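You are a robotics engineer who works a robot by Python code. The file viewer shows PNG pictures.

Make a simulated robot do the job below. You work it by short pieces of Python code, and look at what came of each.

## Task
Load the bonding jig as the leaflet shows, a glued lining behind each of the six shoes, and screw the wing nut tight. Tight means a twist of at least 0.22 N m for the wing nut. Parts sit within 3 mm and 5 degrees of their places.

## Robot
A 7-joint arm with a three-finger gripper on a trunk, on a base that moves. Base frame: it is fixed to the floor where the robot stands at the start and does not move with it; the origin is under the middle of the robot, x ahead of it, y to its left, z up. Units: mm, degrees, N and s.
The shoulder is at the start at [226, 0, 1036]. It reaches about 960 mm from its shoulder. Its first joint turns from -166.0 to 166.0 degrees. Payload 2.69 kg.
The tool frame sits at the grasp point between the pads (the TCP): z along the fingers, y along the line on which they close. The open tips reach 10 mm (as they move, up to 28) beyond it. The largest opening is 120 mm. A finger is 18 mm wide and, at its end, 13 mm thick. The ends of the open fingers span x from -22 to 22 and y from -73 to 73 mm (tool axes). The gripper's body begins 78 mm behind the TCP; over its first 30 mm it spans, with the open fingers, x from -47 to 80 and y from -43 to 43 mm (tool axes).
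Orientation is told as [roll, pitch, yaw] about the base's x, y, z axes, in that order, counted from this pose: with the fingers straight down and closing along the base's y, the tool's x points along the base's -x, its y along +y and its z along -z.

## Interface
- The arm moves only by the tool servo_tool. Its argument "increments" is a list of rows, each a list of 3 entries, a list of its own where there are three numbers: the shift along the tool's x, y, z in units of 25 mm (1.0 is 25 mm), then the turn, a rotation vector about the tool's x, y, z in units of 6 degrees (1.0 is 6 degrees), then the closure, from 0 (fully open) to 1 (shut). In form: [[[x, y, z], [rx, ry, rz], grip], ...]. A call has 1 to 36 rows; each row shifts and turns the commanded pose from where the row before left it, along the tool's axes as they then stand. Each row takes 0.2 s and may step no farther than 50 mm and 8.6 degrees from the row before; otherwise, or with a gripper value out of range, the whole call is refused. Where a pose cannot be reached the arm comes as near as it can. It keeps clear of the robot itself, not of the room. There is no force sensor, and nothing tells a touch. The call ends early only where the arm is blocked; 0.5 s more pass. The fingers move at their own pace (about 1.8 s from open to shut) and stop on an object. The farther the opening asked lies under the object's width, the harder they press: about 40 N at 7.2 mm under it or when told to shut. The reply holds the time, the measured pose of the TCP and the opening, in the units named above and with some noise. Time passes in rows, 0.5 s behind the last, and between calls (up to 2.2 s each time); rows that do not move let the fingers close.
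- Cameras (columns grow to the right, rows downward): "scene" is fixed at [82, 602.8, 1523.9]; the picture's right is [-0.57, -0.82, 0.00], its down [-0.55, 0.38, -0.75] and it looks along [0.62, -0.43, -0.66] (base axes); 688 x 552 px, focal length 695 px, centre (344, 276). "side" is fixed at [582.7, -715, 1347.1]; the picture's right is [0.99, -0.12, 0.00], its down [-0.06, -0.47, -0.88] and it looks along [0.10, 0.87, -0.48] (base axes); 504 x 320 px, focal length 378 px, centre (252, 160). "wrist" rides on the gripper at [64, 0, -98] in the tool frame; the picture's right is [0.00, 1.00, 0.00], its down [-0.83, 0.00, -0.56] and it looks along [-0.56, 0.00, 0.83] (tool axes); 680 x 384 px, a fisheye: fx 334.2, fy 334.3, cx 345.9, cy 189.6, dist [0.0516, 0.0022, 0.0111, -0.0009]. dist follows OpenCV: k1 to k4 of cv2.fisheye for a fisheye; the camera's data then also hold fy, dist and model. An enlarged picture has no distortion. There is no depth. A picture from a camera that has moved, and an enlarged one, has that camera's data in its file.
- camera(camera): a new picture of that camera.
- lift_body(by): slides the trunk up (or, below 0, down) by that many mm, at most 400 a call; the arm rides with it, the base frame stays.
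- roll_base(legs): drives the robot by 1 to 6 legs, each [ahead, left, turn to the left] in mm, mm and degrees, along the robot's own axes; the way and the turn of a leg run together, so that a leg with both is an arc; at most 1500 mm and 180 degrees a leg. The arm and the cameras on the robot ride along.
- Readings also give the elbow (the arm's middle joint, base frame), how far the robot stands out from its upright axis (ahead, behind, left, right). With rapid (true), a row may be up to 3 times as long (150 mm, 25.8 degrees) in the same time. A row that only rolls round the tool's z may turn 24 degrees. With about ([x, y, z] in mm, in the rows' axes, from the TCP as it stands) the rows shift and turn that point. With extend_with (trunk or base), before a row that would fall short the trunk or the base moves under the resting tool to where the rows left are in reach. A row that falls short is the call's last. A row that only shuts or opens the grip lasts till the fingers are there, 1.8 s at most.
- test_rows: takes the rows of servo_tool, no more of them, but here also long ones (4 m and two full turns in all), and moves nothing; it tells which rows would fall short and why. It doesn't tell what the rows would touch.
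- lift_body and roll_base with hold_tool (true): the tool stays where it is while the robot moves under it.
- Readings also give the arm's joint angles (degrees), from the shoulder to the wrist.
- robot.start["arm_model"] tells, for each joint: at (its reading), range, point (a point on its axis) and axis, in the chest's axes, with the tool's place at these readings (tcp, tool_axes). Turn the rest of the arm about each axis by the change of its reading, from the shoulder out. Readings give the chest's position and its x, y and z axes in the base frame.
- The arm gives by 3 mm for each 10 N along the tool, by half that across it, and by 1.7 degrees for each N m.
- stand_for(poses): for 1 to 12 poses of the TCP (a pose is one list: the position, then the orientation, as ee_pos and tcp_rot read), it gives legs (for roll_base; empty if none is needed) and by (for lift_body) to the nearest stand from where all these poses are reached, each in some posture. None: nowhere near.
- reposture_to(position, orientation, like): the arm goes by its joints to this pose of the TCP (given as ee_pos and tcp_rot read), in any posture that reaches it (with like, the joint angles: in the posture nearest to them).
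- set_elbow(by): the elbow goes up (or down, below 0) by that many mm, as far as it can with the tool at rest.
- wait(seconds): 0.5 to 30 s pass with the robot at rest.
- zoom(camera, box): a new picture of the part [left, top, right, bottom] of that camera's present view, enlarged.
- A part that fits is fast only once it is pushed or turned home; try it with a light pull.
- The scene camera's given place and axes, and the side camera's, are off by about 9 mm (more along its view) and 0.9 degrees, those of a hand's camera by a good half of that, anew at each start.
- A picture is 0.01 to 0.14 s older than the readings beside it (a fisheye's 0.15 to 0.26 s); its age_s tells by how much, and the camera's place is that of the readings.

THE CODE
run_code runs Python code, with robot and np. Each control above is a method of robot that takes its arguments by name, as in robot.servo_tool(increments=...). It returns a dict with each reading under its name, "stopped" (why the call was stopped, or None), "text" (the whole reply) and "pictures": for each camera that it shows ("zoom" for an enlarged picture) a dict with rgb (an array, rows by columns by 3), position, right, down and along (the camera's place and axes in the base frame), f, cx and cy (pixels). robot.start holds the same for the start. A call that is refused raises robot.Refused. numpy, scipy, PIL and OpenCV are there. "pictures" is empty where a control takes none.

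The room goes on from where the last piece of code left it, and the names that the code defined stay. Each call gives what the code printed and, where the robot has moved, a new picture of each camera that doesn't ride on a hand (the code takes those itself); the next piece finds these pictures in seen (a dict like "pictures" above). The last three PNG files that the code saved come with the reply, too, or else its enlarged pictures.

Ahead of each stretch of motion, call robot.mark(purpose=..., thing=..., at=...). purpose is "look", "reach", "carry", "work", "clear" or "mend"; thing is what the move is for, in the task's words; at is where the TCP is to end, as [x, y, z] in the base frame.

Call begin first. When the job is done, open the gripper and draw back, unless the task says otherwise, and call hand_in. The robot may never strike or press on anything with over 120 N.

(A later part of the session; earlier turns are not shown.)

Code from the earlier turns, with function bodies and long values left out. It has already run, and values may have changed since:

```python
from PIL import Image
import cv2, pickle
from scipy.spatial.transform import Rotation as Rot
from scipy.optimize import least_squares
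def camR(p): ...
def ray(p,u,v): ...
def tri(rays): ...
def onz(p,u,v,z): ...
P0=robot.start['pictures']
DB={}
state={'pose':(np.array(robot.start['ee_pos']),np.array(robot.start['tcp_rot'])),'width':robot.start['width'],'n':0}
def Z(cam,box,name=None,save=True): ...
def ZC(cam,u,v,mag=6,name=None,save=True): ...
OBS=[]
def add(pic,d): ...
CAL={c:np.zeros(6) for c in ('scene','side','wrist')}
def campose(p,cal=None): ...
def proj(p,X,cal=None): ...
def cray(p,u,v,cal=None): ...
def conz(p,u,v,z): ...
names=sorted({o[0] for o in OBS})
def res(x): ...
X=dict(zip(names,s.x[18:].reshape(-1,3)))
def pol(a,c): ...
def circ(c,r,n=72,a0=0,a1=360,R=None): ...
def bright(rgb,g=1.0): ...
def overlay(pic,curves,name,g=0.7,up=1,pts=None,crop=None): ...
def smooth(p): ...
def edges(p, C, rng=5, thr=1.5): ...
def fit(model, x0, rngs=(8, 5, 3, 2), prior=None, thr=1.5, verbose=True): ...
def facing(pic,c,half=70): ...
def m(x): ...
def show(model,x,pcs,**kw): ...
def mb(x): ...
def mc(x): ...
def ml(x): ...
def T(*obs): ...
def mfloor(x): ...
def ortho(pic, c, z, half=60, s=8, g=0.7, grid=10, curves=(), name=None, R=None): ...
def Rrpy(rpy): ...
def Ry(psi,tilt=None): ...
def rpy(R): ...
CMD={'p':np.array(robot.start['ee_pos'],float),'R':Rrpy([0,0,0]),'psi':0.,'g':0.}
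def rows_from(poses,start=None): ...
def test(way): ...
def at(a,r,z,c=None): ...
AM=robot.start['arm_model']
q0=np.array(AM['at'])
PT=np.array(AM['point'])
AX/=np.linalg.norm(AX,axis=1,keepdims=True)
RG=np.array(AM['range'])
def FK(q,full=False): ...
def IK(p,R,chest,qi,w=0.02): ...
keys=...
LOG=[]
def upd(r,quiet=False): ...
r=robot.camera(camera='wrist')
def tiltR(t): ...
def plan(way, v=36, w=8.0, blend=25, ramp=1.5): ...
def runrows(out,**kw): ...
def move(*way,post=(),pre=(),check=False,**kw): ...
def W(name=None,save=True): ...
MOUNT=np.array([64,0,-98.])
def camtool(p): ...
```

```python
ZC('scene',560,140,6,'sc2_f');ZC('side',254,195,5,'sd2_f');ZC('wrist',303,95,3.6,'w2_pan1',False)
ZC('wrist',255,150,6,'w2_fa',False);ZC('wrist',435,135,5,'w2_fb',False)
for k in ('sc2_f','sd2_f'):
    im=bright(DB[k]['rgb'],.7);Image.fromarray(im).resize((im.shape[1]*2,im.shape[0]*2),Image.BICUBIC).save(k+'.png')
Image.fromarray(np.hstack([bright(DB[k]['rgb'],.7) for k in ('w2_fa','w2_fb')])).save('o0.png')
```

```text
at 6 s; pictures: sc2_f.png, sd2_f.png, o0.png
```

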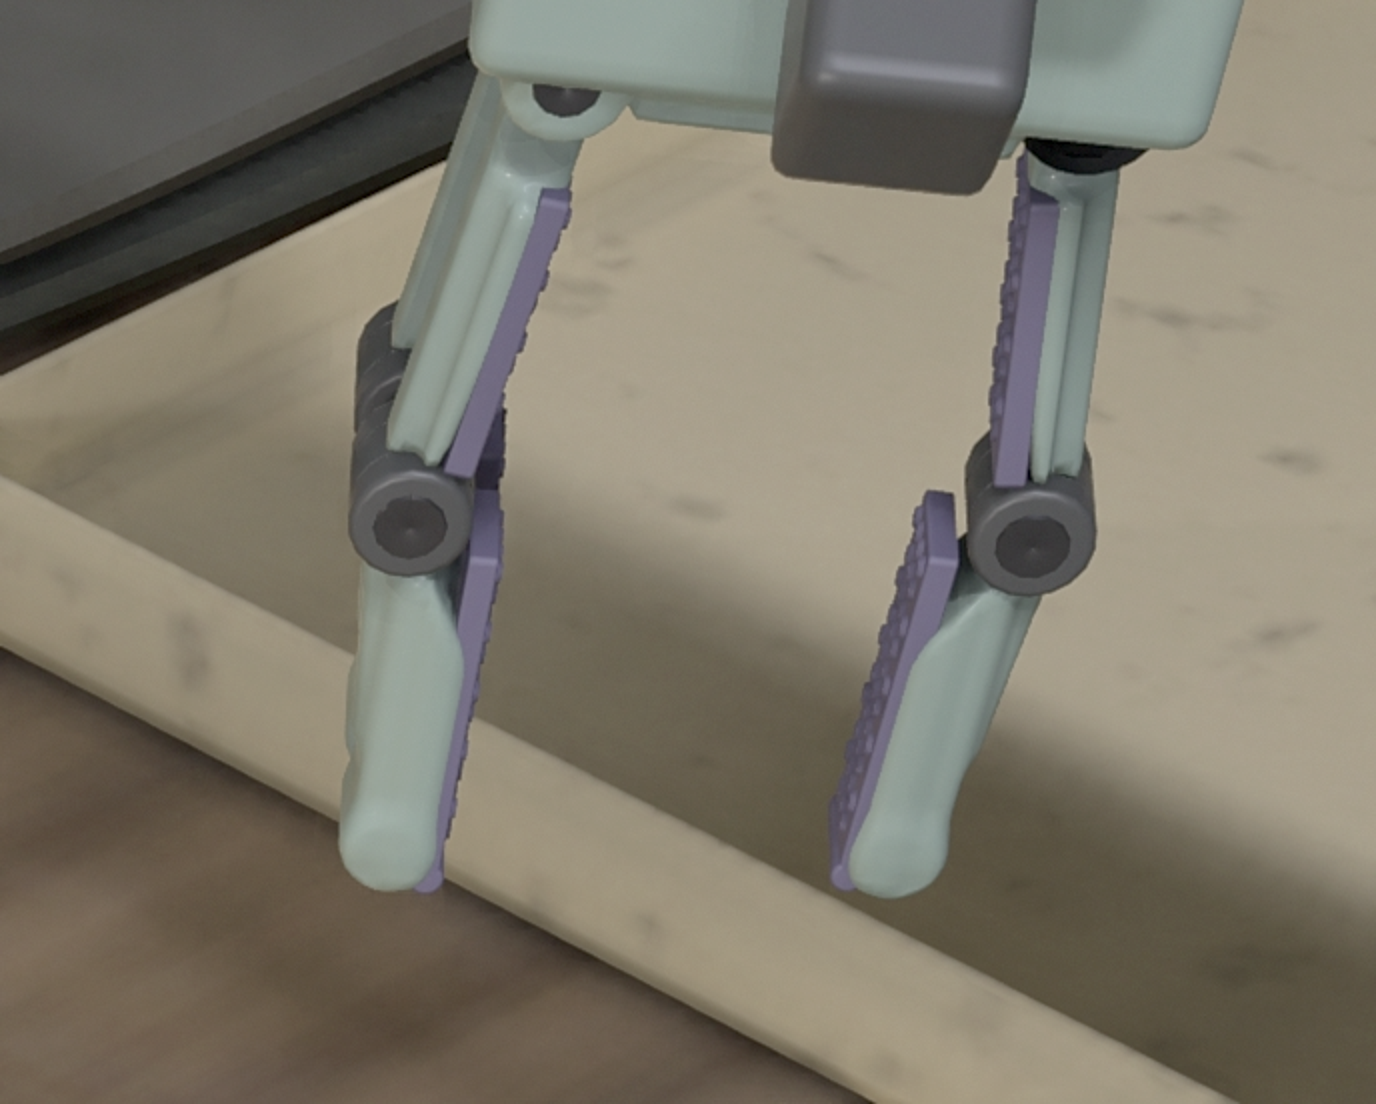

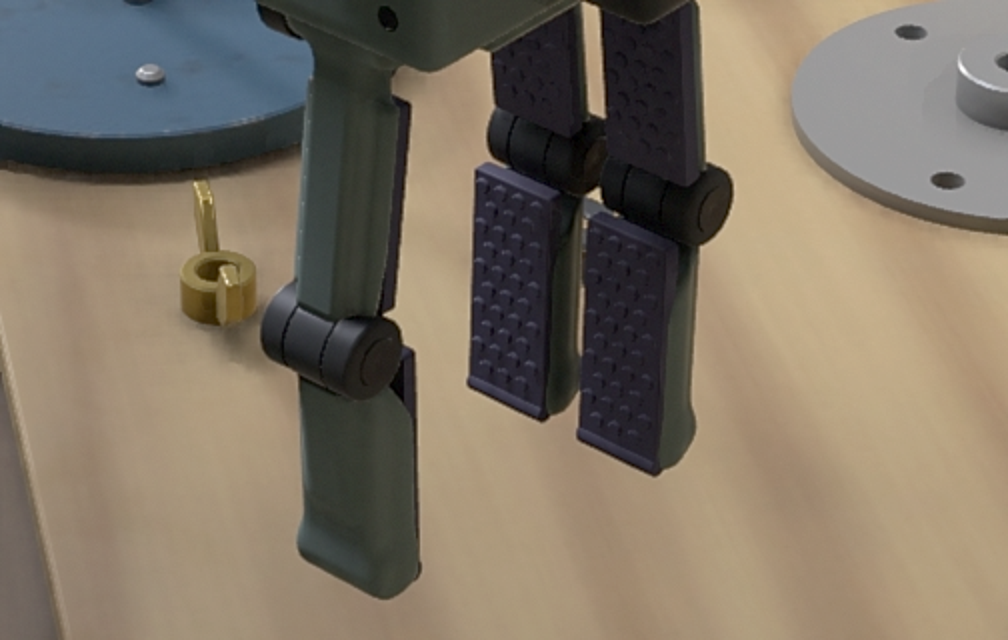

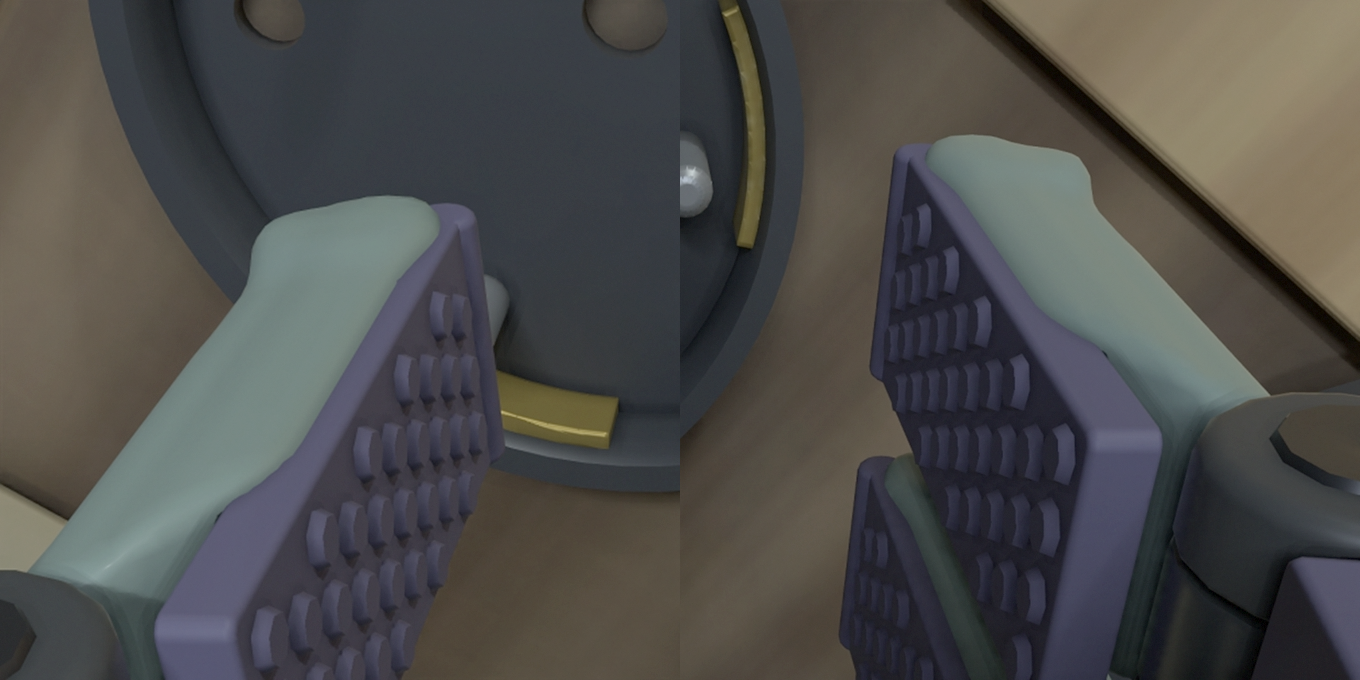

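```python
Image.fromarray(np.hstack([bright(DB[k]['rgb'],.6) for k in ('w1_pan1','w2_pan1')])).save('o0.png')
ZC('wrist',560,190,6,'w2_pan2',False)
Image.fromarray(bright(DB['w2_pan2']['rgb'],.6)).save('o1.png')
print(DB['w2_pan1']['f'],DB['w2_pan1']['rgb'].shape)
```

```text
1036.8 (680, 680, 3)
at 6 s; pictures: o0.png, o1.png
```

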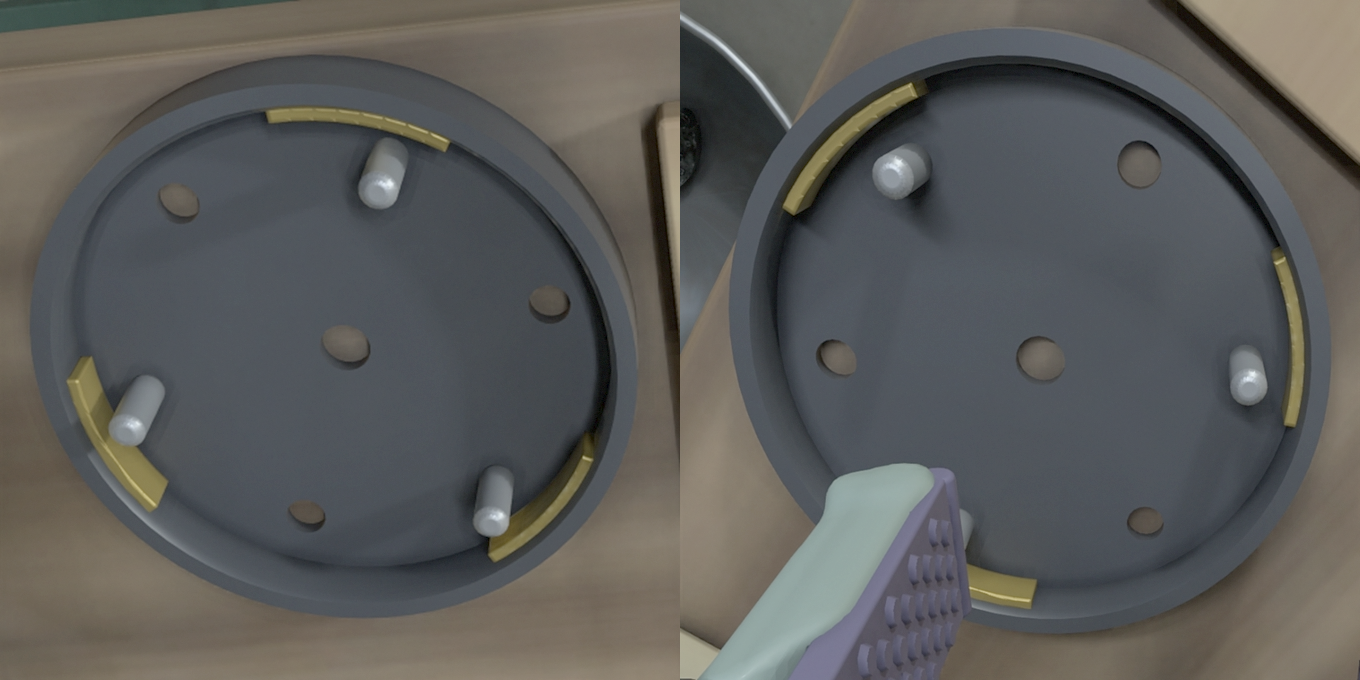

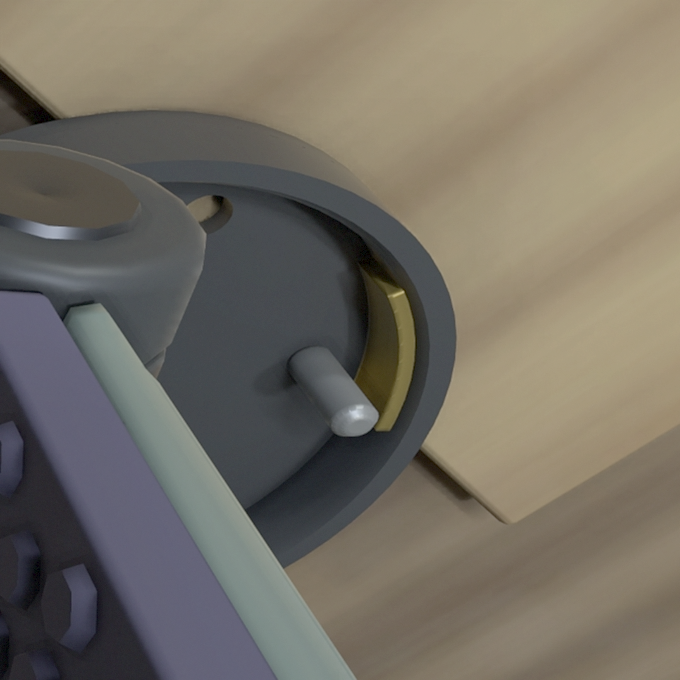

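```python
add('w1_pan1',{'p1A':(378,191),'p1B':(126,432),'p1C':(491,523),'p1O':(346,346),'p1AB':(179,202),'p1BC':(307,515),'p1CA':(549,304)})
add('w2_pan1',{'p1A':(211,177),'p1C':(569,390),'p1O':(361,359),'p1AB':(157,358),'p1BC':(465,522),'p1CA':(459,164)})
add('w2_pan2',{'p2C':(357,424),'p2CA':(208,215)})
FO=[] # finger obs: pic,u,v,(x, side),sigma
FO+=[('sc2_f',214.5,439.5,22,1,1.5),('sc2_f',421.5,438.5,9,-1,1.5)]
FO+=[('sd2_f',236,191.5,22,1,1.5),('sd2_f',272.5,207,4,1,1.5),('sd2_f',290.5,217,-4,1,1.5),('sd2_f',328.5,233.5,-22,1,1.5)]
FO+=[('w2_fa',455,218,9,-1,5),('w2_fa',484,450,-9,-1,5),('w2_fb',232,157,22,1,5),('w2_fb',208,368,4,1,5),('w2_fb',195,468,-4,1,5),('w2_fb',175,637,-22,1,5)]
VIEW={} # view -> (p,R) nominal tool pose ; VC: correction
for k in ('w0_pan1','w1_pan1','w2_pan1'): VIEW[DB[k]['view']]=camtool(DB[k])
VC={v:np.zeros(6) for v in VIEW}
Rm=np.array([[0,1,0],[-.8309,0,-.5565],[-.5565,0,.8309]]).T;U,S_,Vt=np.linalg.svd(Rm);Rm=U@Vt
def rv(d): return Rot.from_rotvec(np.radians(d)).as_matrix()
def toolpose(v,vc=None):
    p,R=VIEW[v];c=(vc or VC).get(v,np.zeros(6)); return p+c[:3],rv(c[3:])@R
def campose(p,cal=None,vc=None):
    c=(cal or CAL)[p['cam']]
    if p['cam']=='wrist':
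        tp,tR=toolpose(p['view'],vc);o=tp+tR@MOUNT;R=tR@Rm
    else:
        if 'R' not in p: p['R']=camR(p)
        R=p['R'];o=np.array(p['position'],float)
    return o+R@c[:3],R@rv(c[3:])
def proj(p,X,cal=None,vc=None):
    o,R=campose(p,cal,vc); q=(np.asarray(X,float)-o)@R
    return np.stack([p['f']*q[...,0]/q[...,2]+p['cx'],p['f']*q[...,1]/q[...,2]+p['cy']],-1)
def BA(verbose=True):
    global X,names,ZT
    names=sorted({o[0] for o in OBS});vs=sorted({DB[o[1]]['view'] for o in OBS if DB[o[1]]['cam']=='wrist'}|{DB[o[0]]['view'] for o in FO})
    ws=sorted({round(DB[o[0]]['width']/3) for o in FO})
    X0={n:X[n] if n in X else tri([cray(DB[o[1]],o[2],o[3]) for o in OBS if o[0]==n])[0] for n in names}
    def un(x):
        cal={c:x[6*i:6*i+6] for i,c in enumerate(CAL)};k=18
        vc=dict(zip(vs,x[k:k+6*len(vs)].reshape(-1,6)));k+=6*len(vs)
        zt=dict(zip(ws,x[k:k+len(ws)]));k+=len(ws)
        return cal,vc,zt,dict(zip(names,x[k:].reshape(-1,3)))
    def res(x):
        cal,vc,zt,X=un(x)
        r=[(proj(DB[o[1]],X[o[0]],cal,vc)-o[2:])/0.8 for o in OBS]
        for pc,u,v,fx,sd_,sg in FO:
            p=DB[pc];tp,tR=toolpose(p['view'],vc)
            r.append((proj(p,tp+tR@[fx-0.5*np.sign(fx-(13*np.sign(fx) if sd_>0 else 0)),sd_*(p['width']/2+1.5),zt[round(p['width']/3)]-1.5],cal,vc)-[u,v])/sg)
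        r=list(np.concatenate(r))
        for c,s in (('scene',1),('side',1),('wrist',.55)): r+=list(cal[c]/(s*np.array([5,5,8,.52,.52,.52])))
        for v in vs: r+=list(vc[v]/[.4,.4,.4,.08,.08,.08])
        for g in (['p1A','p1B','p1C'],['p1O','p1AB','p1BC','p1CA'],['b1','b2','b3'],['l1','l2','l3'],['c1','c2']):
            z=np.array([X[n][2] for n in g]); r+=list((z-z.mean())/0.1)
        return np.array(r)
    s=least_squares(res,np.concatenate([np.concatenate(list(CAL.values())),np.zeros(6*len(vs)),np.full(len(ws),27.)]+[X0[n] for n in names]),loss='soft_l1',f_scale=2)
    cal,vc,ZT,X=un(s.x);CAL.update(cal);VC.update(vc)
    sg=np.sqrt(np.diag(np.linalg.inv(s.jac.T@s.jac)));sc_=un(sg)
    print(CAL,'\n',sc_[0]['wrist'],'\n',vc,'\n',ZT,sc_[2]);print('rms',np.sqrt(np.mean(s.fun[:2*len(OBS)]**2)),s.fun[2*len(OBS):2*len(OBS)+2*len(FO)])
    if verbose:
        for n in names: print(n,X[n],end='; ')
BA()
for a in ['p1A','p1B','p1C','p1AB','p1BC','p1CA']: print(a,pol(a,'p1O'))
```

```text
{'scene': array([ -7.26,   3.77, -10.64,  -0.07,  -0.54,  -0.64]), 'side': array([ 4.07, -4.59, -0.16,  0.56,  0.39, -0.14]), 'wrist': array([ 2.28,  2.69, 13.73,  0.16, -0.44, -0.11])} 
 [0.3  1.96 2.94 0.1  0.12 0.14] 
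 {0: array([ 0.15, -0.41,  0.  , -0.12,  0.06, -0.05]), 1: array([ 0.16,  0.2 ,  0.01,  0.04, -0.03, -0.02]), 2: array([-0.36,  0.12, -0.04,  0.02, -0.03,  0.05])} 
 {16: np.float64(22.93876800003616)} {16: np.float64(3.526708444337751)}
rms 0.7002131597636514 [-1.44  0.31 -2.26 -1.03  0.01 -0.48 -0.66  0.4   0.13 -0.21 -0.54  0.48 -0.53  0.63 -0.03  0.02 -0.13 -0.28 -0.39  0.11 -0.16  0.03 -0.15 -0.23]
b1 [565.19 243.05 854.23]; b2 [607.41 174.73 854.23]; b3 [645.5  245.37 854.24]; c1 [764.5  285.66 852.82]; c2 [854.   295.36 852.81]; l1 [812.37 115.06 841.52]; l2 [885.42 147.84 841.55]; l3 [820.59 194.9  841.55]; lidO [839.7  152.84 854.25]; p1A [ 597.83 -180.68  846.52]; p1AB [ 608.43 -225.68  827.46]; p1B [ 652.76 -239.07  846.5 ]; p1BC [ 686.47 -207.36  827.49]; p1C [ 676.09 -162.36  846.51]; p1CA [ 631.66 -149.1   827.52]; p1O [ 642.17 -194.02  827.5 ]; p2A [ 794.64 -137.43  854.33]; p2AB [ 816.18 -176.07  830.94]; p2B [ 862.67 -179.45  848.4 ]; p2BC [ 887.21 -138.58  834.28]; p2C [ 865.36 -100.1   858.08]; p2CA [819.33 -96.21 840.14]; p2O [ 840.8  -137.17  835.24]; stud [605.91 221.16 926.57]; p1A (np.float64(46.3), np.float64(163.3), np.float64(19.0))
p1B (np.float64(46.28), np.float64(-76.8), np.float64(19.0))
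p1C (np.float64(46.4), np.float64(43.0), np.float64(19.0))
p1AB (np.float64(46.27), np.float64(-136.8), np.float64(-0.0))
p1BC (np.float64(46.26), np.float64(-16.8), np.float64(-0.0))
p1CA (np.float64(46.13), np.float64(103.2), np.float64(0.0))
at 6 s; pictures: none, as the robot has not moved
```

```python
import inspect
def toolxyz(Xw,v): p,R=toolpose(v); return R.T@(Xw-p)
def onplane(pc,u,v,p0,n):
    o,d=cray(DB[pc] if isinstance(pc,str) else pc,u,v); return o+d*((p0-o)@n)/(d@n)
tp,tR=toolpose(2)
for nm,(u,v),fx in [('kn+',(204.5,262.5),22.5),('kn-',(516,273.5),9.5),('piv+',(283.5,44),22.5),('lip+',(214.5,439.5),21.5),('lip-',(421.5,438.5),8.5),('tipbot+',(195,445),21),('padtop+',(250,280),22),('padtop-',(465,281),9)]:
    print(nm,toolxyz(onplane('sc2_f',u,v,tp+tR[:,0]*fx,tR[:,0]),2))
tp,tR=toolpose(0)
for nm,(u,v),fx in [('kn+',(424,383),22.5),('piv+',(565,221),22.5),('lip-',(624,389),8.5),('lip-b',(577,372),-8.5)]:
    print(nm,toolxyz(onplane('sc_grip',u,v,tp+tR[:,0]*fx,tR[:,0]),0))
```

```text
kn+ [ 22.5   36.33 -28.5 ]
kn- [  9.5  -38.09 -27.72]
piv+ [ 22.5   28.88 -87.7 ]
lip+ [21.5  24.85 21.23]
lip- [  8.5  -26.25  21.77]
tipbot+ [21.   29.22 23.79]
padtop+ [ 22.    24.76 -24.86]
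padtop- [  9.   -26.87 -23.89]
kn+ [ 22.5   71.06 -45.58]
piv+ [ 22.5   25.12 -83.57]
lip- [  8.5  -64.89   5.75]
lip-b [ -8.5  -63.92   7.15]
at 6 s; pictures: none, as the robot has not moved
```

```python
def ztip(w): return 28-(61-np.sqrt(61**2-((w-33.4)/2)**2))
print([round(ztip(w),2) for w in (0,2.8,10,21,47.7,72,120)])
def BA(verbose=True):
    global X,names
    names=sorted({o[0] for o in OBS});vs=sorted({DB[o[1]]['view'] for o in OBS if DB[o[1]]['cam']=='wrist'}|{DB[o[0]]['view'] for o in FO})
    X0={n:X[n] if n in X else tri([cray(DB[o[1]],o[2],o[3]) for o in OBS if o[0]==n])[0] for n in names}
    def un(x):
        cal={c:x[6*i:6*i+6] for i,c in enumerate(CAL)};k=18
        vc=dict(zip(vs,x[k:k+6*len(vs)].reshape(-1,6)));k+=6*len(vs)
        return cal,vc,dict(zip(names,x[k:].reshape(-1,3)))
    pics=sorted({o[1] for o in OBS});byp={pc:[o for o in OBS if o[1]==pc] for pc in pics}
    def res(x):
        cal,vc,X=un(x)
        r=[((proj(DB[pc],np.array([X[o[0]] for o in byp[pc]]),cal,vc)-np.array([o[2:] for o in byp[pc]]))/0.8).ravel() for pc in pics]
        for pc,u,v,fx,sd_,sg in FO:
            p=DB[pc];tp,tR=toolpose(p['view'],vc)
            r.append((proj(p,tp+tR@[fx-0.5*np.sign(fx-(13*np.sign(fx) if sd_>0 else 0)),sd_*(p['width']/2+1.6),ztip(p['width'])-1.6],cal,vc)-[u,v])/sg)
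        r=list(np.concatenate(r))
        for c,s in (('scene',1),('side',1),('wrist',.6)): r+=list(cal[c]/(s*np.array([6,6,20,.52,.52,.52])))
        for v in vs: r+=list(vc[v]/[.4,.4,.4,.08,.08,.08])
        for g in LEVEL:
            z=np.array([X[n][2] for n in g]); r+=list((z-z.mean())/0.1)
        return np.array(r)
    s=least_squares(res,np.concatenate([np.concatenate(list(CAL.values())),np.zeros(6*len(vs))]+[X0[n] for n in names]),loss='soft_l1',f_scale=2)
    cal,vc,X=un(s.x);CAL.update(cal);VC.update(vc)
    sg=np.sqrt(np.diag(np.linalg.inv(s.jac.T@s.jac)));sc_=un(sg)
    print(CAL,'\n',sc_[0]['wrist'],'\n',vc);print('rms',np.sqrt(np.mean(s.fun[:2*len(OBS)]**2)),s.fun[2*len(OBS):2*len(OBS)+2*len(FO)])
    if verbose:
        for n in names: print(n,X[n],end='; ')
        print()
LEVEL=[['p1A','p1B','p1C'],['p1O','p1AB','p1BC','p1CA'],['b1','b2','b3'],['l1','l2','l3'],['c1','c2']]
BA()
for a in ['p1A','p1B','p1C','p1AB','p1BC','p1CA']: print(a,pol(a,'p1O'))
def fingers(v,w=None):
    p,R=toolpose(v) if not isinstance(v,tuple) else v;C=[]
    for x0,x1,s in ((-9,9,-1),(4,22,1),(-22,-4,1)):
        c=np.array([[x0,0],[x1,0],[x1,13],[x0,13],[x0,0]],float);P=np.concatenate([np.linspace(c[i],c[i+1],10) for i in range(4)])
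        C.append(p+np.stack([P[:,0],s*(w/2+P[:,1]),np.full(len(P),ztip(w))],1)@R.T)
    return C
overlay('sd2_f',fingers(2,47.7),'o0.png',up=2)
overlay('w2_fb',fingers(2,47.7),'o1.png');overlay('sc_grip',fingers(0,120),'o2.png');
```

```text
[np.float64(25.67), np.float64(26.05), np.float64(26.87), np.float64(27.68), np.float64(27.58), np.float64(24.87), np.float64(9.97)]
{'scene': array([-8.25,  7.34, -9.72, -0.08, -0.52, -0.65]), 'side': array([ 4.14, -1.12,  0.69,  0.53,  0.39, -0.13]), 'wrist': array([ 2.34,  0.22, 17.26,  0.17, -0.45, -0.12])} 
 [0.31 0.29 0.45 0.1  0.12 0.14] 
 {0: array([ 0.08, -0.38,  0.06, -0.11,  0.05, -0.04]), 1: array([ 0.13,  0.23,  0.03,  0.04, -0.03, -0.02]), 2: array([-0.23,  0.09, -0.08,  0.01, -0.03,  0.05])}
rms 0.7006203919366324 [-1.47  0.3  -2.05 -0.94  0.07 -0.42 -0.64  0.43  0.12 -0.19 -0.59  0.48 -0.74  0.64 -0.24 -0.05 -0.08 -0.2  -0.33  0.11 -0.1  -0.01 -0.08 -0.32]
b1 [565.22 243.83 849.31]; b2 [607.52 175.36 849.32]; b3 [645.7  246.16 849.32]; c1 [764.98 286.52 847.81]; c2 [854.65 296.25 847.8 ]; l1 [812.89 115.57 836.54]; l2 [886.1  148.42 836.57]; l3 [821.14 195.57 836.57]; lidO [840.29 153.43 849.29]; p1A [ 597.84 -180.74  841.75]; p1AB [ 608.45 -225.82  822.66]; p1B [ 652.86 -239.22  841.74]; p1BC [ 686.63 -207.47  822.68]; p1C [ 676.24 -162.39  841.73]; p1CA [ 631.73 -149.11  822.72]; p1O [ 642.25 -194.1   822.7 ]; p2A [ 795.06 -137.43  849.49]; p2AB [ 816.63 -176.14  826.05]; p2B [ 863.23 -179.53  843.53]; p2BC [ 887.83 -138.59  829.36]; p2C [ 865.95 -100.02  853.21]; p2CA [819.81 -96.13 835.25]; p2O [ 841.31 -137.17  830.34]; stud [606.04 221.9  921.8 ]; 
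p1A (np.float64(46.38), np.float64(163.3), np.float64(19.1))
p1B (np.float64(46.35), np.float64(-76.8), np.float64(19.0))
p1C (np.float64(46.48), np.float64(43.0), np.float64(19.0))
p1AB (np.float64(46.35), np.float64(-136.8), np.float64(-0.0))
p1BC (np.float64(46.34), np.float64(-16.8), np.float64(-0.0))
p1CA (np.float64(46.21), np.float64(103.2), np.float64(0.0))
at 6 s; pictures: o0.png, o1.png, o2.png
```

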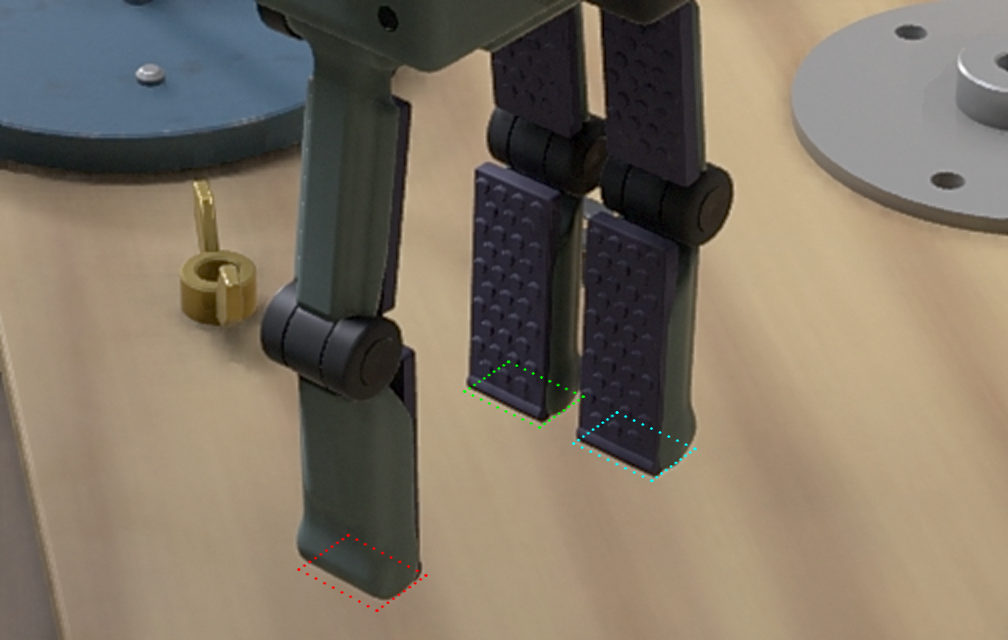

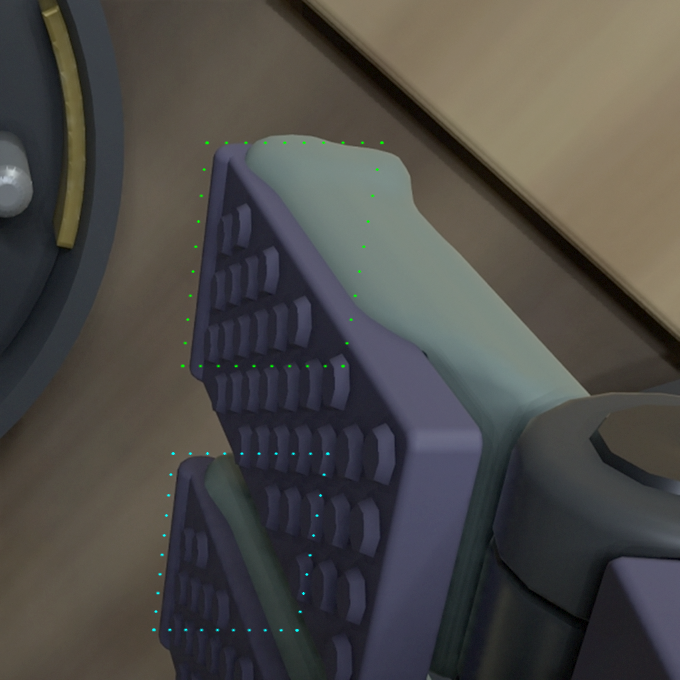

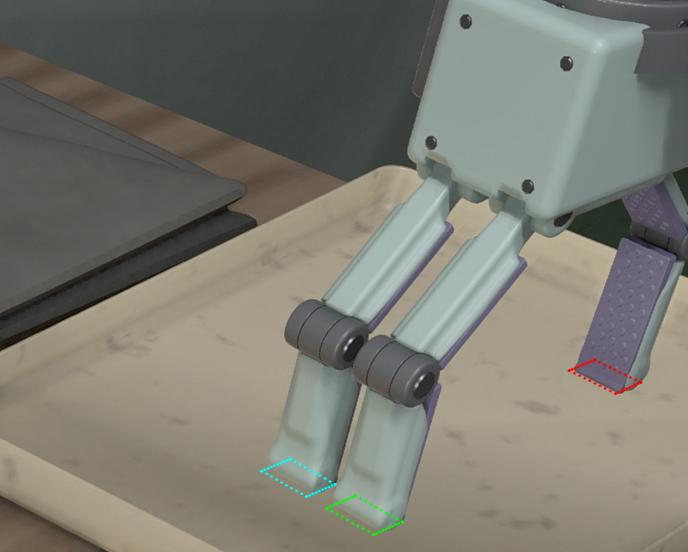

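```python
e1,e2=conz('w2_pan1',497,0,833),conz('w2_pan1',680,165,833);print(e1,e2)
c1=X['p1O'][:2];G=at(43.1,53.6,852.4,c1)
F=np.concatenate(fingers((G,Ry(-46.9)),36));t=(e2-e1)[:2]/np.linalg.norm((e2-e1)[:2]);print('board clearance',np.min((F[:,:2]-e1[:2])@np.array([t[1],-t[0]])))
CMD['p']=CMD['p']+[-0.45,-1.75,0]
def upd(r,quiet=False):
    state['pose']=(np.array(r['ee_pos'],float),np.array(r['tcp_rot'],float));state['width']=r['width'];state['n']+=1;state['r']=r
    W();p,R=VIEW[state['n']]=camtool(state['W'])
    LOG.append(dict(n=state['n'],p=state['pose'][0],rpy=state['pose'][1],w=r['width'],q=r['joint angles'],cp=CMD['p'].copy(),cR=CMD['R'].copy(),t=r['time_s'],vp=p,vR=R))
    if not quiet:
        dR=np.degrees(Rot.from_matrix(R@CMD['R'].T).as_rotvec())
        print('v',state['n'],'t',r['time_s'],'pos',p,'w',r['width'],'| cam-cmd',p-CMD['p'],dR,'ee-cmd',state['pose'][0]-CMD['p'],'| q',np.round(r['joint angles']),r['stopped'] or '')
def gw(w): return float(np.clip(1-w/120,0,1))
def fishpx(Xw):
    p=state['W'];o,R=campose(p);q=(np.asarray(Xw,float)-o)@R
    th=np.arctan2(np.hypot(q[0],q[1]),q[2]);k=p['dist'];td=th*(1+k[0]*th**2+k[1]*th**4+k[2]*th**6+k[3]*th**8)
    s=td/max(np.hypot(q[0],q[1]),1e-9);return p['f']*s*q[0]+p['cx'],p['fy']*s*q[1]+p['cy']
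def look(cam,Xw,mag=6,name=None,save=False):
    if cam=='wrist': u,v=fishpx(Xw)
    else:
        p=dict(P0[cam]);p['cam']=cam;u,v=proj(p,Xw)
    return ZC(cam,u,v,mag,name,save)
def sheet(ims,name,cols=None,g=.7,h=None):
    ims=[bright(DB[i]['rgb'],g) if isinstance(i,str) else i for i in ims]
    h=h or max(i.shape[0] for i in ims);ims=[cv2.resize(i,(int(i.shape[1]*h/i.shape[0]),h),interpolation=cv2.INTER_CUBIC) if i.shape[0]!=h else i for i in ims]
    cols=cols or len(ims);rows=[np.hstack(ims[i:i+cols]) for i in range(0,len(ims),cols)];w=max(r.shape[1] for r in rows)
    Image.fromarray(np.vstack([np.pad(r,((0,0),(0,w-r.shape[1]),(0,0))) for r in rows])).save(name)
move(dict(p=G+[0,0,40],psi=-46.9,g=gw(35)),dict(p=G,v=18),check=True)
look('wrist',at(43.1,30,835,c1),3,'w3_pan1');look('side',at(43.1,40,835,c1),6,'sd3');look('scene',at(43.1,40,835,c1),6,'sc3')
n=state['n']
sheet([overlay('w3_pan1',fingers(n,state['width'])+[circ([*c1,835.7],64.3),circ([*c1,822.7],5.5,20)],None)],'o0.png');sheet(['sc3','sd3'],'o1.png')
```

```text
[ 618.04 -123.09  833.  ] [ 662.73 -118.13  833.  ]
board clearance 4.986250791155674
v 3 t 7.7 pos [ 683.78 -156.45  852.6 ] w 34.5 | cam-cmd [2.39 1.03 0.2 ] [-0.    0.26  0.37] ee-cmd [ 0.61  0.28 -0.4 ] | q [  84.   99.  -91.   98.  -81.   88. -120.]
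at 8 s; pictures: scene, side, o0.png, o1.png
```

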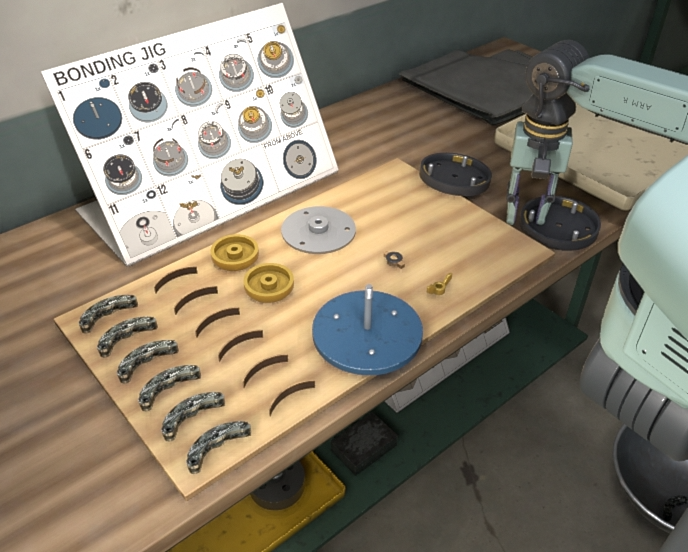

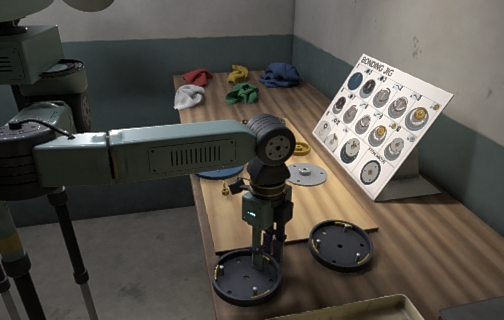

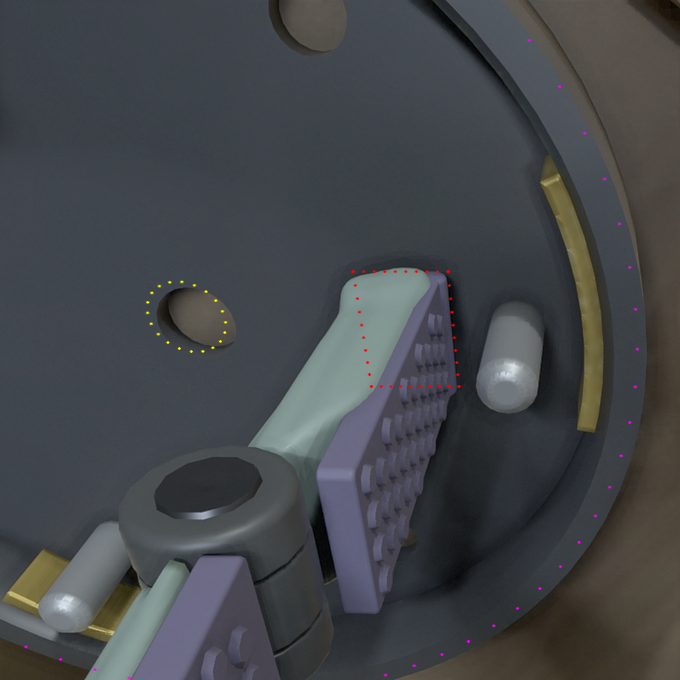

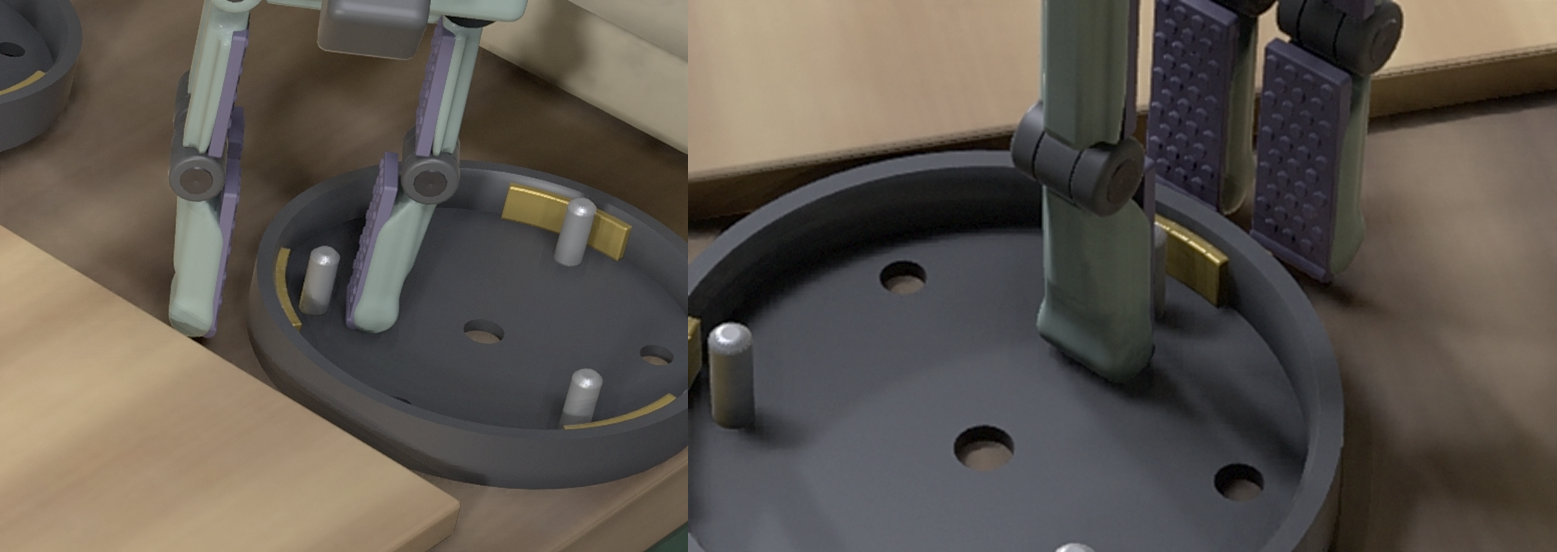

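```python
for i in range(4):
    p=W();a,b=camtool(p);print(a,rpy(b),p['age_s'])
print(state['r']['text'])
for L in LOG:
    a,b=FK(np.array(L['q']));print(L['n'],a,L['p']-a,L['cp']-a,rpy(b),L['rpy'])
t=robot.test_rows(increments=[[[0,0,0],[0,0,0],0.7]]);print(t)
```

```text
[ 683.78 -156.45  852.6 ] [ -0.19   0.18 -46.53] 0.228
[ 683.78 -156.45  852.6 ] [ -0.19   0.18 -46.53] 0.228
[ 683.78 -156.45  852.6 ] [ -0.19   0.18 -46.53] 0.228
[ 683.78 -156.45  852.6 ] [ -0.19   0.18 -46.53] 0.228
time_s: 7.7
ee_pos: [682.0, -157.2, 852.0]
tcp_rot: [-0.1, 0.2, -46.9]
width: 34.5
joint angles: [84.5, 99.4, -90.7, 98.0, -80.7, 88.2, -120.0]
elbow: [324.2, -204.6, 1094.0]
joints allow a turn about the tool's z of: [200.0, -50.0]
trunk travel left (down, up): [-613.0, 0.0]
robot x, y, heading: [32.3, 146.6, -0.0]
stands out: [701.0, 306.0, 306.0, 413.0]
chest position: [157.6, 144.7, 1035.3]
chest axes: [[1.0, -0.0014, 0.0], [0.0014, 1.0, 0.0], [0.0, 0.0, 1.0]]
1 [ 360.87 -273.57   41.07] [ 156.93  145.47 1035.83] [ 156.13  150.67 1036.63] [ 0.04 -0.   -0.01] [0. 0. 0.]
2 [ 497.62 -306.29  -59.91] [ 155.88  146.29 1035.31] [ 157.38  146.29 1034.91] [ -0.07   0.09 -46.77] [ -0.1   0.2 -46.9]
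3 [ 526.67 -301.31 -183.88] [ 155.33  144.11 1035.88] [ 154.72  143.83 1036.28] [ -0.12   0.16 -46.73] [ -0.1   0.2 -46.9]
{'stopped': None, 'text': 'every row is in reach', 'every row is in reach': '', 'pictures': {}}
at 8 s; pictures: scene, side
```

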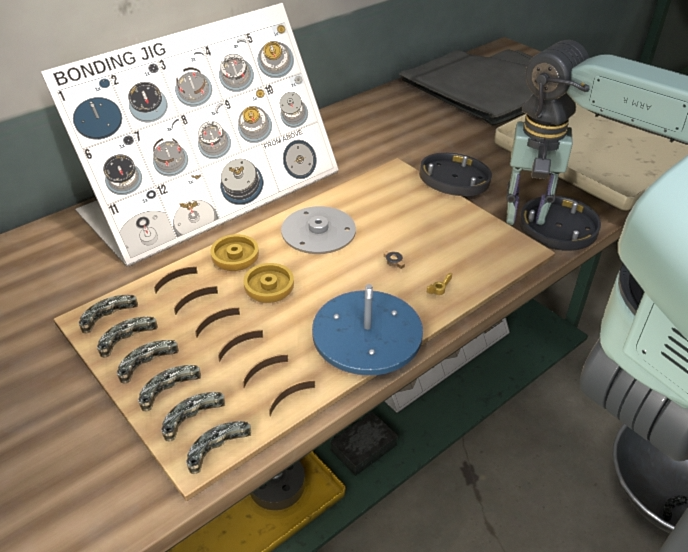

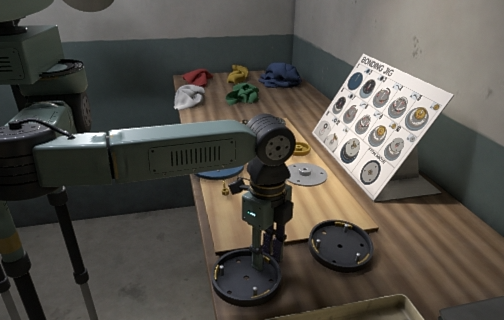

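```python
add('w3_pan1',{'p1O':(197,318),'p1C':(506,391),'p1B':(60,617),'p1CA':(308,17)})
FO+=[('sc3',209,327,22,1,2),('sc3',352,320,9,-1,2),('sd3',306.7,120.6,4,1,2),('sd3',328.7,136.2,-4,1,2),('sd3',371.6,160.6,-22,1,2)]
src=open('/dev/null').read()
VSIG=np.array([1,1,.5,.15,.15,.2])
def BA(verbose=True):
    global X,names
    names=sorted({o[0] for o in OBS});vs=sorted({DB[o[1]]['view'] for o in OBS if DB[o[1]]['cam']=='wrist'}|{DB[o[0]]['view'] for o in FO})
    X0={n:X[n] if n in X else tri([cray(DB[o[1]],o[2],o[3]) for o in OBS if o[0]==n])[0] for n in names}
    def un(x):
        cal={c:x[6*i:6*i+6] for i,c in enumerate(CAL)};k=18
        vc=dict(zip(vs,x[k:k+6*len(vs)].reshape(-1,6)));k+=6*len(vs)
        return cal,vc,dict(zip(names,x[k:].reshape(-1,3)))
    pics=sorted({o[1] for o in OBS});byp={pc:[o for o in OBS if o[1]==pc] for pc in pics}
    def res(x):
        cal,vc,X=un(x)
        r=[((proj(DB[pc],np.array([X[o[0]] for o in byp[pc]]),cal,vc)-np.array([o[2:] for o in byp[pc]]))/0.8).ravel() for pc in pics]
        for pc,u,v,fx,sd_,sg in FO:
            p=DB[pc];tp,tR=toolpose(p['view'],vc)
            r.append((proj(p,tp+tR@[fx-0.5*np.sign(fx-(13*np.sign(fx) if sd_>0 else 0)),sd_*(p['width']/2+1.6),ztip(p['width'])-1.6],cal,vc)-[u,v])/sg)
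        r=list(np.concatenate(r))
        for c,s in (('scene',1),('side',1),('wrist',.6)): r+=list(cal[c]/(s*np.array([6,6,20,.52,.52,.52])))
        for v in vs: r+=list(vc[v]/VSIG)
        for g in LEVEL:
            z=np.array([X[n][2] for n in g]); r+=list((z-z.mean())/0.1)
        return np.array(r)
    s=least_squares(res,np.concatenate([np.concatenate(list(CAL.values())),np.zeros(6*len(vs))]+[X0[n] for n in names]),loss='soft_l1',f_scale=2)
    cal,vc,X=un(s.x);CAL.update(cal);VC.update(vc)
    sg=np.sqrt(np.diag(np.linalg.inv(s.jac.T@s.jac)));sc_=un(sg)
    print(CAL,'\n',sc_[0]['wrist']);print('rms',np.sqrt(np.mean(s.fun[:2*len(OBS)]**2)),s.fun[2*len(OBS):2*len(OBS)+2*len(FO)])
    for v in vs:
        L=[l for l in LOG if l['n']==v];p,R=toolpose(v)
        print(v,'true-nom',vc[v],*(('true-ee',p-L[0]['p'],'true-cmd',p-L[0]['cp'],np.degrees(Rot.from_matrix(R@L[0]['cR'].T).as_rotvec())) if L else ()))
    if verbose:
        for n in names: print(n,X[n],end='; ')
        print()
for L in LOG[:2]: L['cp']=L['cp']+[-0.45,-1.75,0]
LOG[0]['cp']=np.array([517.15,-129.95,1077.3])
BA()
for a in ['p1A','p1B','p1C','p1AB','p1BC','p1CA']: print(a,pol(a,'p1O'))
print(toolxyz(X['p1C'],3),toolxyz(X['p1O'],3))
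```

```text
{'scene': array([-6.54,  7.86, -8.51, -0.04, -0.59, -0.69]), 'side': array([ 5.08, -0.44,  2.04,  0.59,  0.3 , -0.2 ]), 'wrist': array([ 2.17,  0.01, 17.11,  0.12, -0.39, -0.19])} 
 [0.34 0.32 0.41 0.12 0.14 0.16]
rms 0.7637511659404537 [-1.77  0.6  -2.14 -0.56  0.3  -0.19 -0.4   0.68  0.37  0.07 -0.32  0.76 -0.44  0.95 -0.04  0.17  0.09  0.33 -0.24  0.52 -0.04  0.35 -0.09 -0.04  1.31  1.57
  0.16  0.28 -0.66  0.31 -0.89 -1.44 -1.6  -2.  ]
0 true-nom [ 0.49 -0.47  0.08 -0.11  0.1  -0.03]
1 true-nom [ 0.47  0.27 -0.07  0.05 -0.03 -0.08] true-ee [-0.34 -1.42  0.66] true-cmd [0.31 0.43 0.26] [0.04 0.04 0.04]
2 true-nom [-0.16  0.22 -0.12  0.01 -0.08  0.08] true-ee [ 1.13 -1.63 -0.52] true-cmd [ 0.08  0.12 -0.12] [0.07 0.11 0.13]
3 true-nom [-0.99 -0.23  0.14 -0.03  0.08 -0.02] true-ee [0.79 0.52 0.74] true-cmd [1.4  0.8  0.34] [-0.03  0.34  0.35]
b1 [564.68 243.42 849.81]; b2 [607.03 175.11 849.81]; b3 [645.03 245.84 849.82]; c1 [763.95 286.32 848.5 ]; c2 [853.47 296.14 848.49]; l1 [812.14 115.66 837.17]; l2 [885.16 148.57 837.22]; l3 [820.22 195.58 837.22]; lidO [839.42 153.51 849.91]; p1A [ 598.03 -180.6   842.13]; p1AB [ 608.73 -225.64  822.96]; p1B [ 653.05 -238.98  842.15]; p1BC [ 686.8  -207.21  823.  ]; p1C [ 676.34 -162.21  842.13]; p1CA [ 631.99 -149.07  823.02]; p1O [ 642.4  -193.78  822.98]; p2A [ 794.81 -137.01  849.98]; p2AB [ 816.4  -175.61  826.62]; p2B [ 862.9  -178.92  844.09]; p2BC [ 887.38 -137.99  829.98]; p2C [865.5  -99.49 853.81]; p2CA [819.47 -95.7  835.82]; p2O [ 840.96 -136.66  830.91]; stud [605.45 221.58 922.17]; 
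p1A (np.float64(46.29), np.float64(163.5), np.float64(19.2))
p1B (np.float64(46.43), np.float64(-76.7), np.float64(19.2))
p1C (np.float64(46.35), np.float64(42.9), np.float64(19.2))
p1AB (np.float64(46.35), np.float64(-136.6), np.float64(-0.0))
p1BC (np.float64(46.38), np.float64(-16.8), np.float64(0.0))
p1CA (np.float64(45.9), np.float64(103.1), np.float64(0.0))
[ 0.38 -8.43 10.65] [  0.73 -54.69  30.03]
at 8 s; pictures: none, as the robot has not moved
```

```python
move(dict(dp=[0,0,30],v=12,g=gw(10)),pre=[gw(10),gw(10)])
n=state['n']
cc=np.r_[c1,855]
look('wrist',cc,2.6,'w4');look('side',cc,5,'sd4');look('scene',cc,6,'sc4')
sheet(['w4'],'o0.png');sheet(['sc4','sd4'],'o1.png')
```

```text
v 4 t 10.0 pos [ 680.87 -157.19  882.16] w 21.0 | cam-cmd [-0.52  0.29 -0.24] [0.41 0.01 0.32] ee-cmd [0.21 1.68 0.  ] | q [  85.  101.  -88.   98.  -78.   90. -120.]
at 10 s; pictures: scene, side, o0.png, o1.png
```

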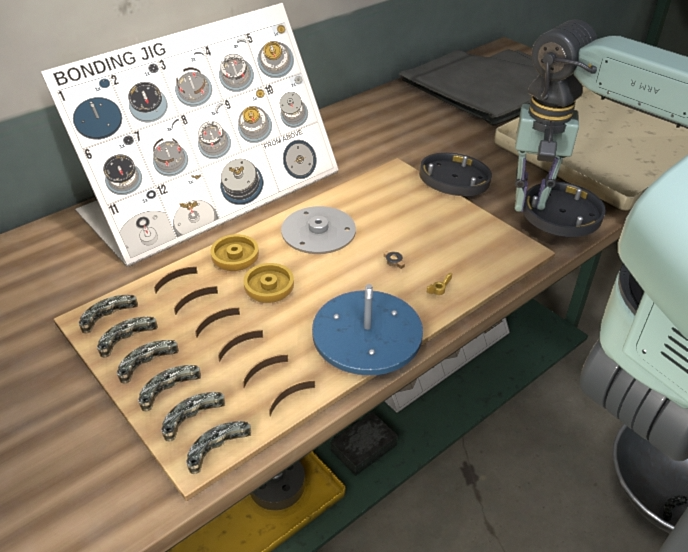

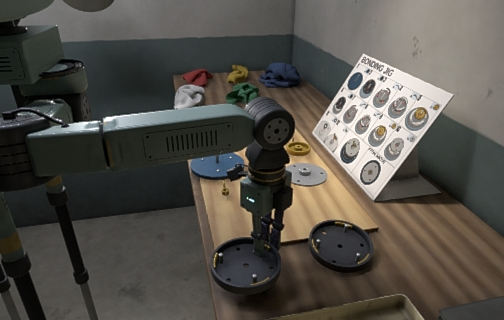

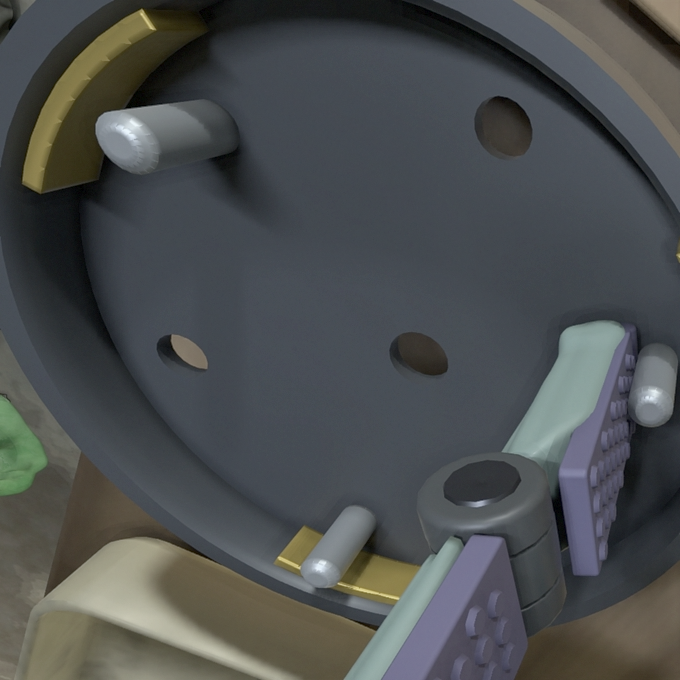

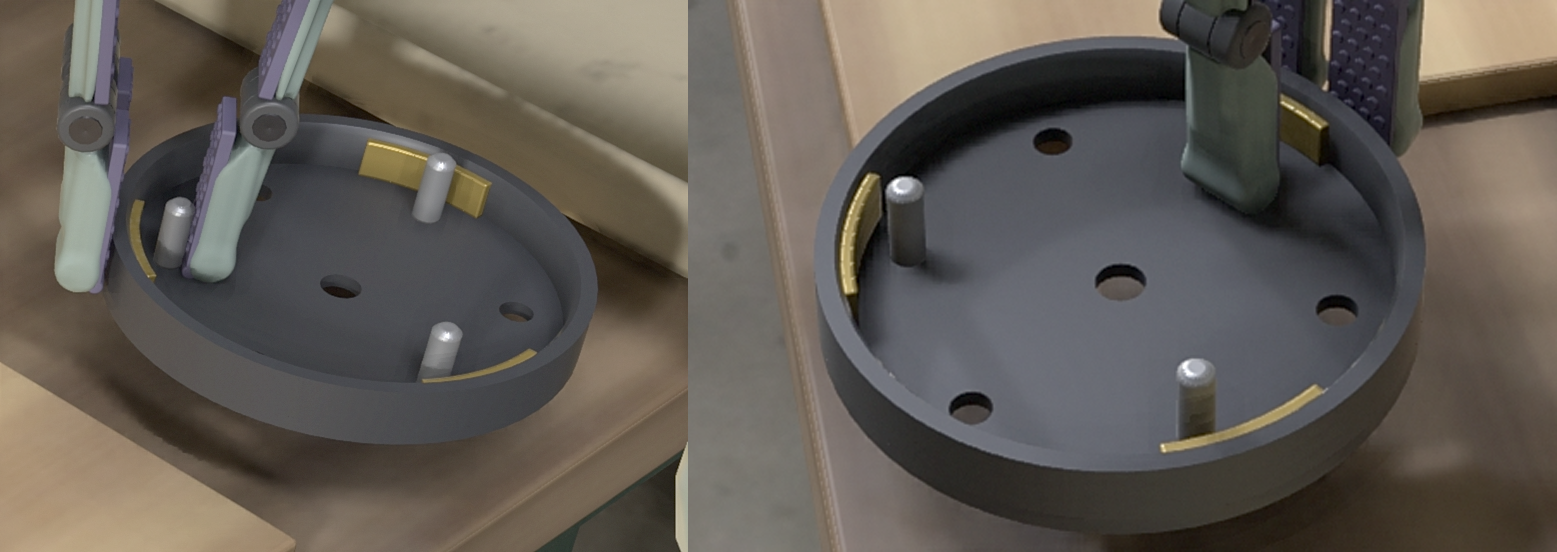

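```python
PD=dict(Ro=64.3,Ri=60.1,h=13.1,rc=5.5,rh=4.3,Rp=46.33,rp=3.6,Rb=56.1,hb=11.0)
def poseR(x): return rv([x[4],x[5],0])@rv([0,0,x[3]])
def sil(pc,c,r,R,z0,z1,n=8):
    o=campose(DB[pc])[0];ax=R[:,2];d=o-c;d=d-ax*(d@ax);D=np.linalg.norm(d);d/=D;t=np.cross(ax,d);s=r/D
    return [np.linspace(c+ax*z0,c+ax*z1,n)+r*(s*d+k*np.sqrt(1-s*s)*t) for k in (1,-1)]
def pancurves(pc,x,D=PD,bottom=True):
    c=np.array(x[:3]);R=poseR(x);L=[circ(c+R[:,2]*D['h'],D['Ro'],120,R=R),circ(c+R[:,2]*D['h'],D['Ri'],120,R=R),circ(c,D['rc'],30,R=R)]
    for k in range(3):
        a=np.radians(120*k+60);L.append(circ(c+R@[D['Rp']*np.cos(a),D['Rp']*np.sin(a),0],D['rh'],24,R=R))
        a=np.radians(120*k);L+=sil(pc,c+R@[D['Rp']*np.cos(a),D['Rp']*np.sin(a),0],D['rp'],R,4,16)
        L.append(circ(c+R[:,2]*D['hb'],D['Rb'],12,120*k-9,120*k+23,R=R))
    return [(pc,C) for C in L]
ks=list(PD)
def mp(x): 
    D=dict(zip(ks,x[6:]));return sum([pancurves(pc,x,D) for pc in ('sc_pan1','sd_pan1','w0_pan1','w1_pan1','w2_pan1')],[])
x=fit(mp,[*X['p1O'],43.2,0,0]+list(PD.values()),rngs=(5,3,2),thr=1.2)
PD.update(zip(ks,x[6:]));print(PD)
def fitpan(pcs,x0,rngs=(10,6,3,2),**k): return fit(lambda x:sum([pancurves(pc,x) for pc in pcs],[]),x0,rngs=rngs,thr=1.2,**k)
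xa=fitpan(['w4'],[642,-194,852,43.2,0,0],rngs=(16,10,6,3,2));xb_=fitpan(['sc4','sd4'],[642,-194,852,43.2,0,0],rngs=(16,10,6,3,2))
overlay('w4',[C for _,C in pancurves('w4',xa)],'o0.png')
sheet([overlay(pc,[C for _,C in pancurves(pc,xb_)],None,up=u) for pc,u in (('sc4',1),('sd4',2))],'o1.png')
```

```text
fit n 1278 med 0.35 [ 642.71 -194.06  822.95   43.28    0.19    0.04   64.26   60.     13.25    5.5     4.47   46.41    3.91   56.01   11.15]
{'Ro': np.float64(64.25515878517037), 'Ri': np.float64(60.00398146311029), 'h': np.float64(13.247164915911464), 'rc': np.float64(5.5011902428643085), 'rh': np.float64(4.470062279723057), 'Rp': np.float64(46.41284392127315), 'rp': np.float64(3.913883537248438), 'Rb': np.float64(56.00548386509547), 'hb': np.float64(11.151229386063083)}
fit n 170 med 0.15 [ 641.44 -192.7   853.04   43.13    0.7    -0.48]
fit n 535 med 0.22 [ 641.91 -193.18  852.07   43.04    0.65   -0.48]
at 10 s; pictures: o0.png, o1.png
```

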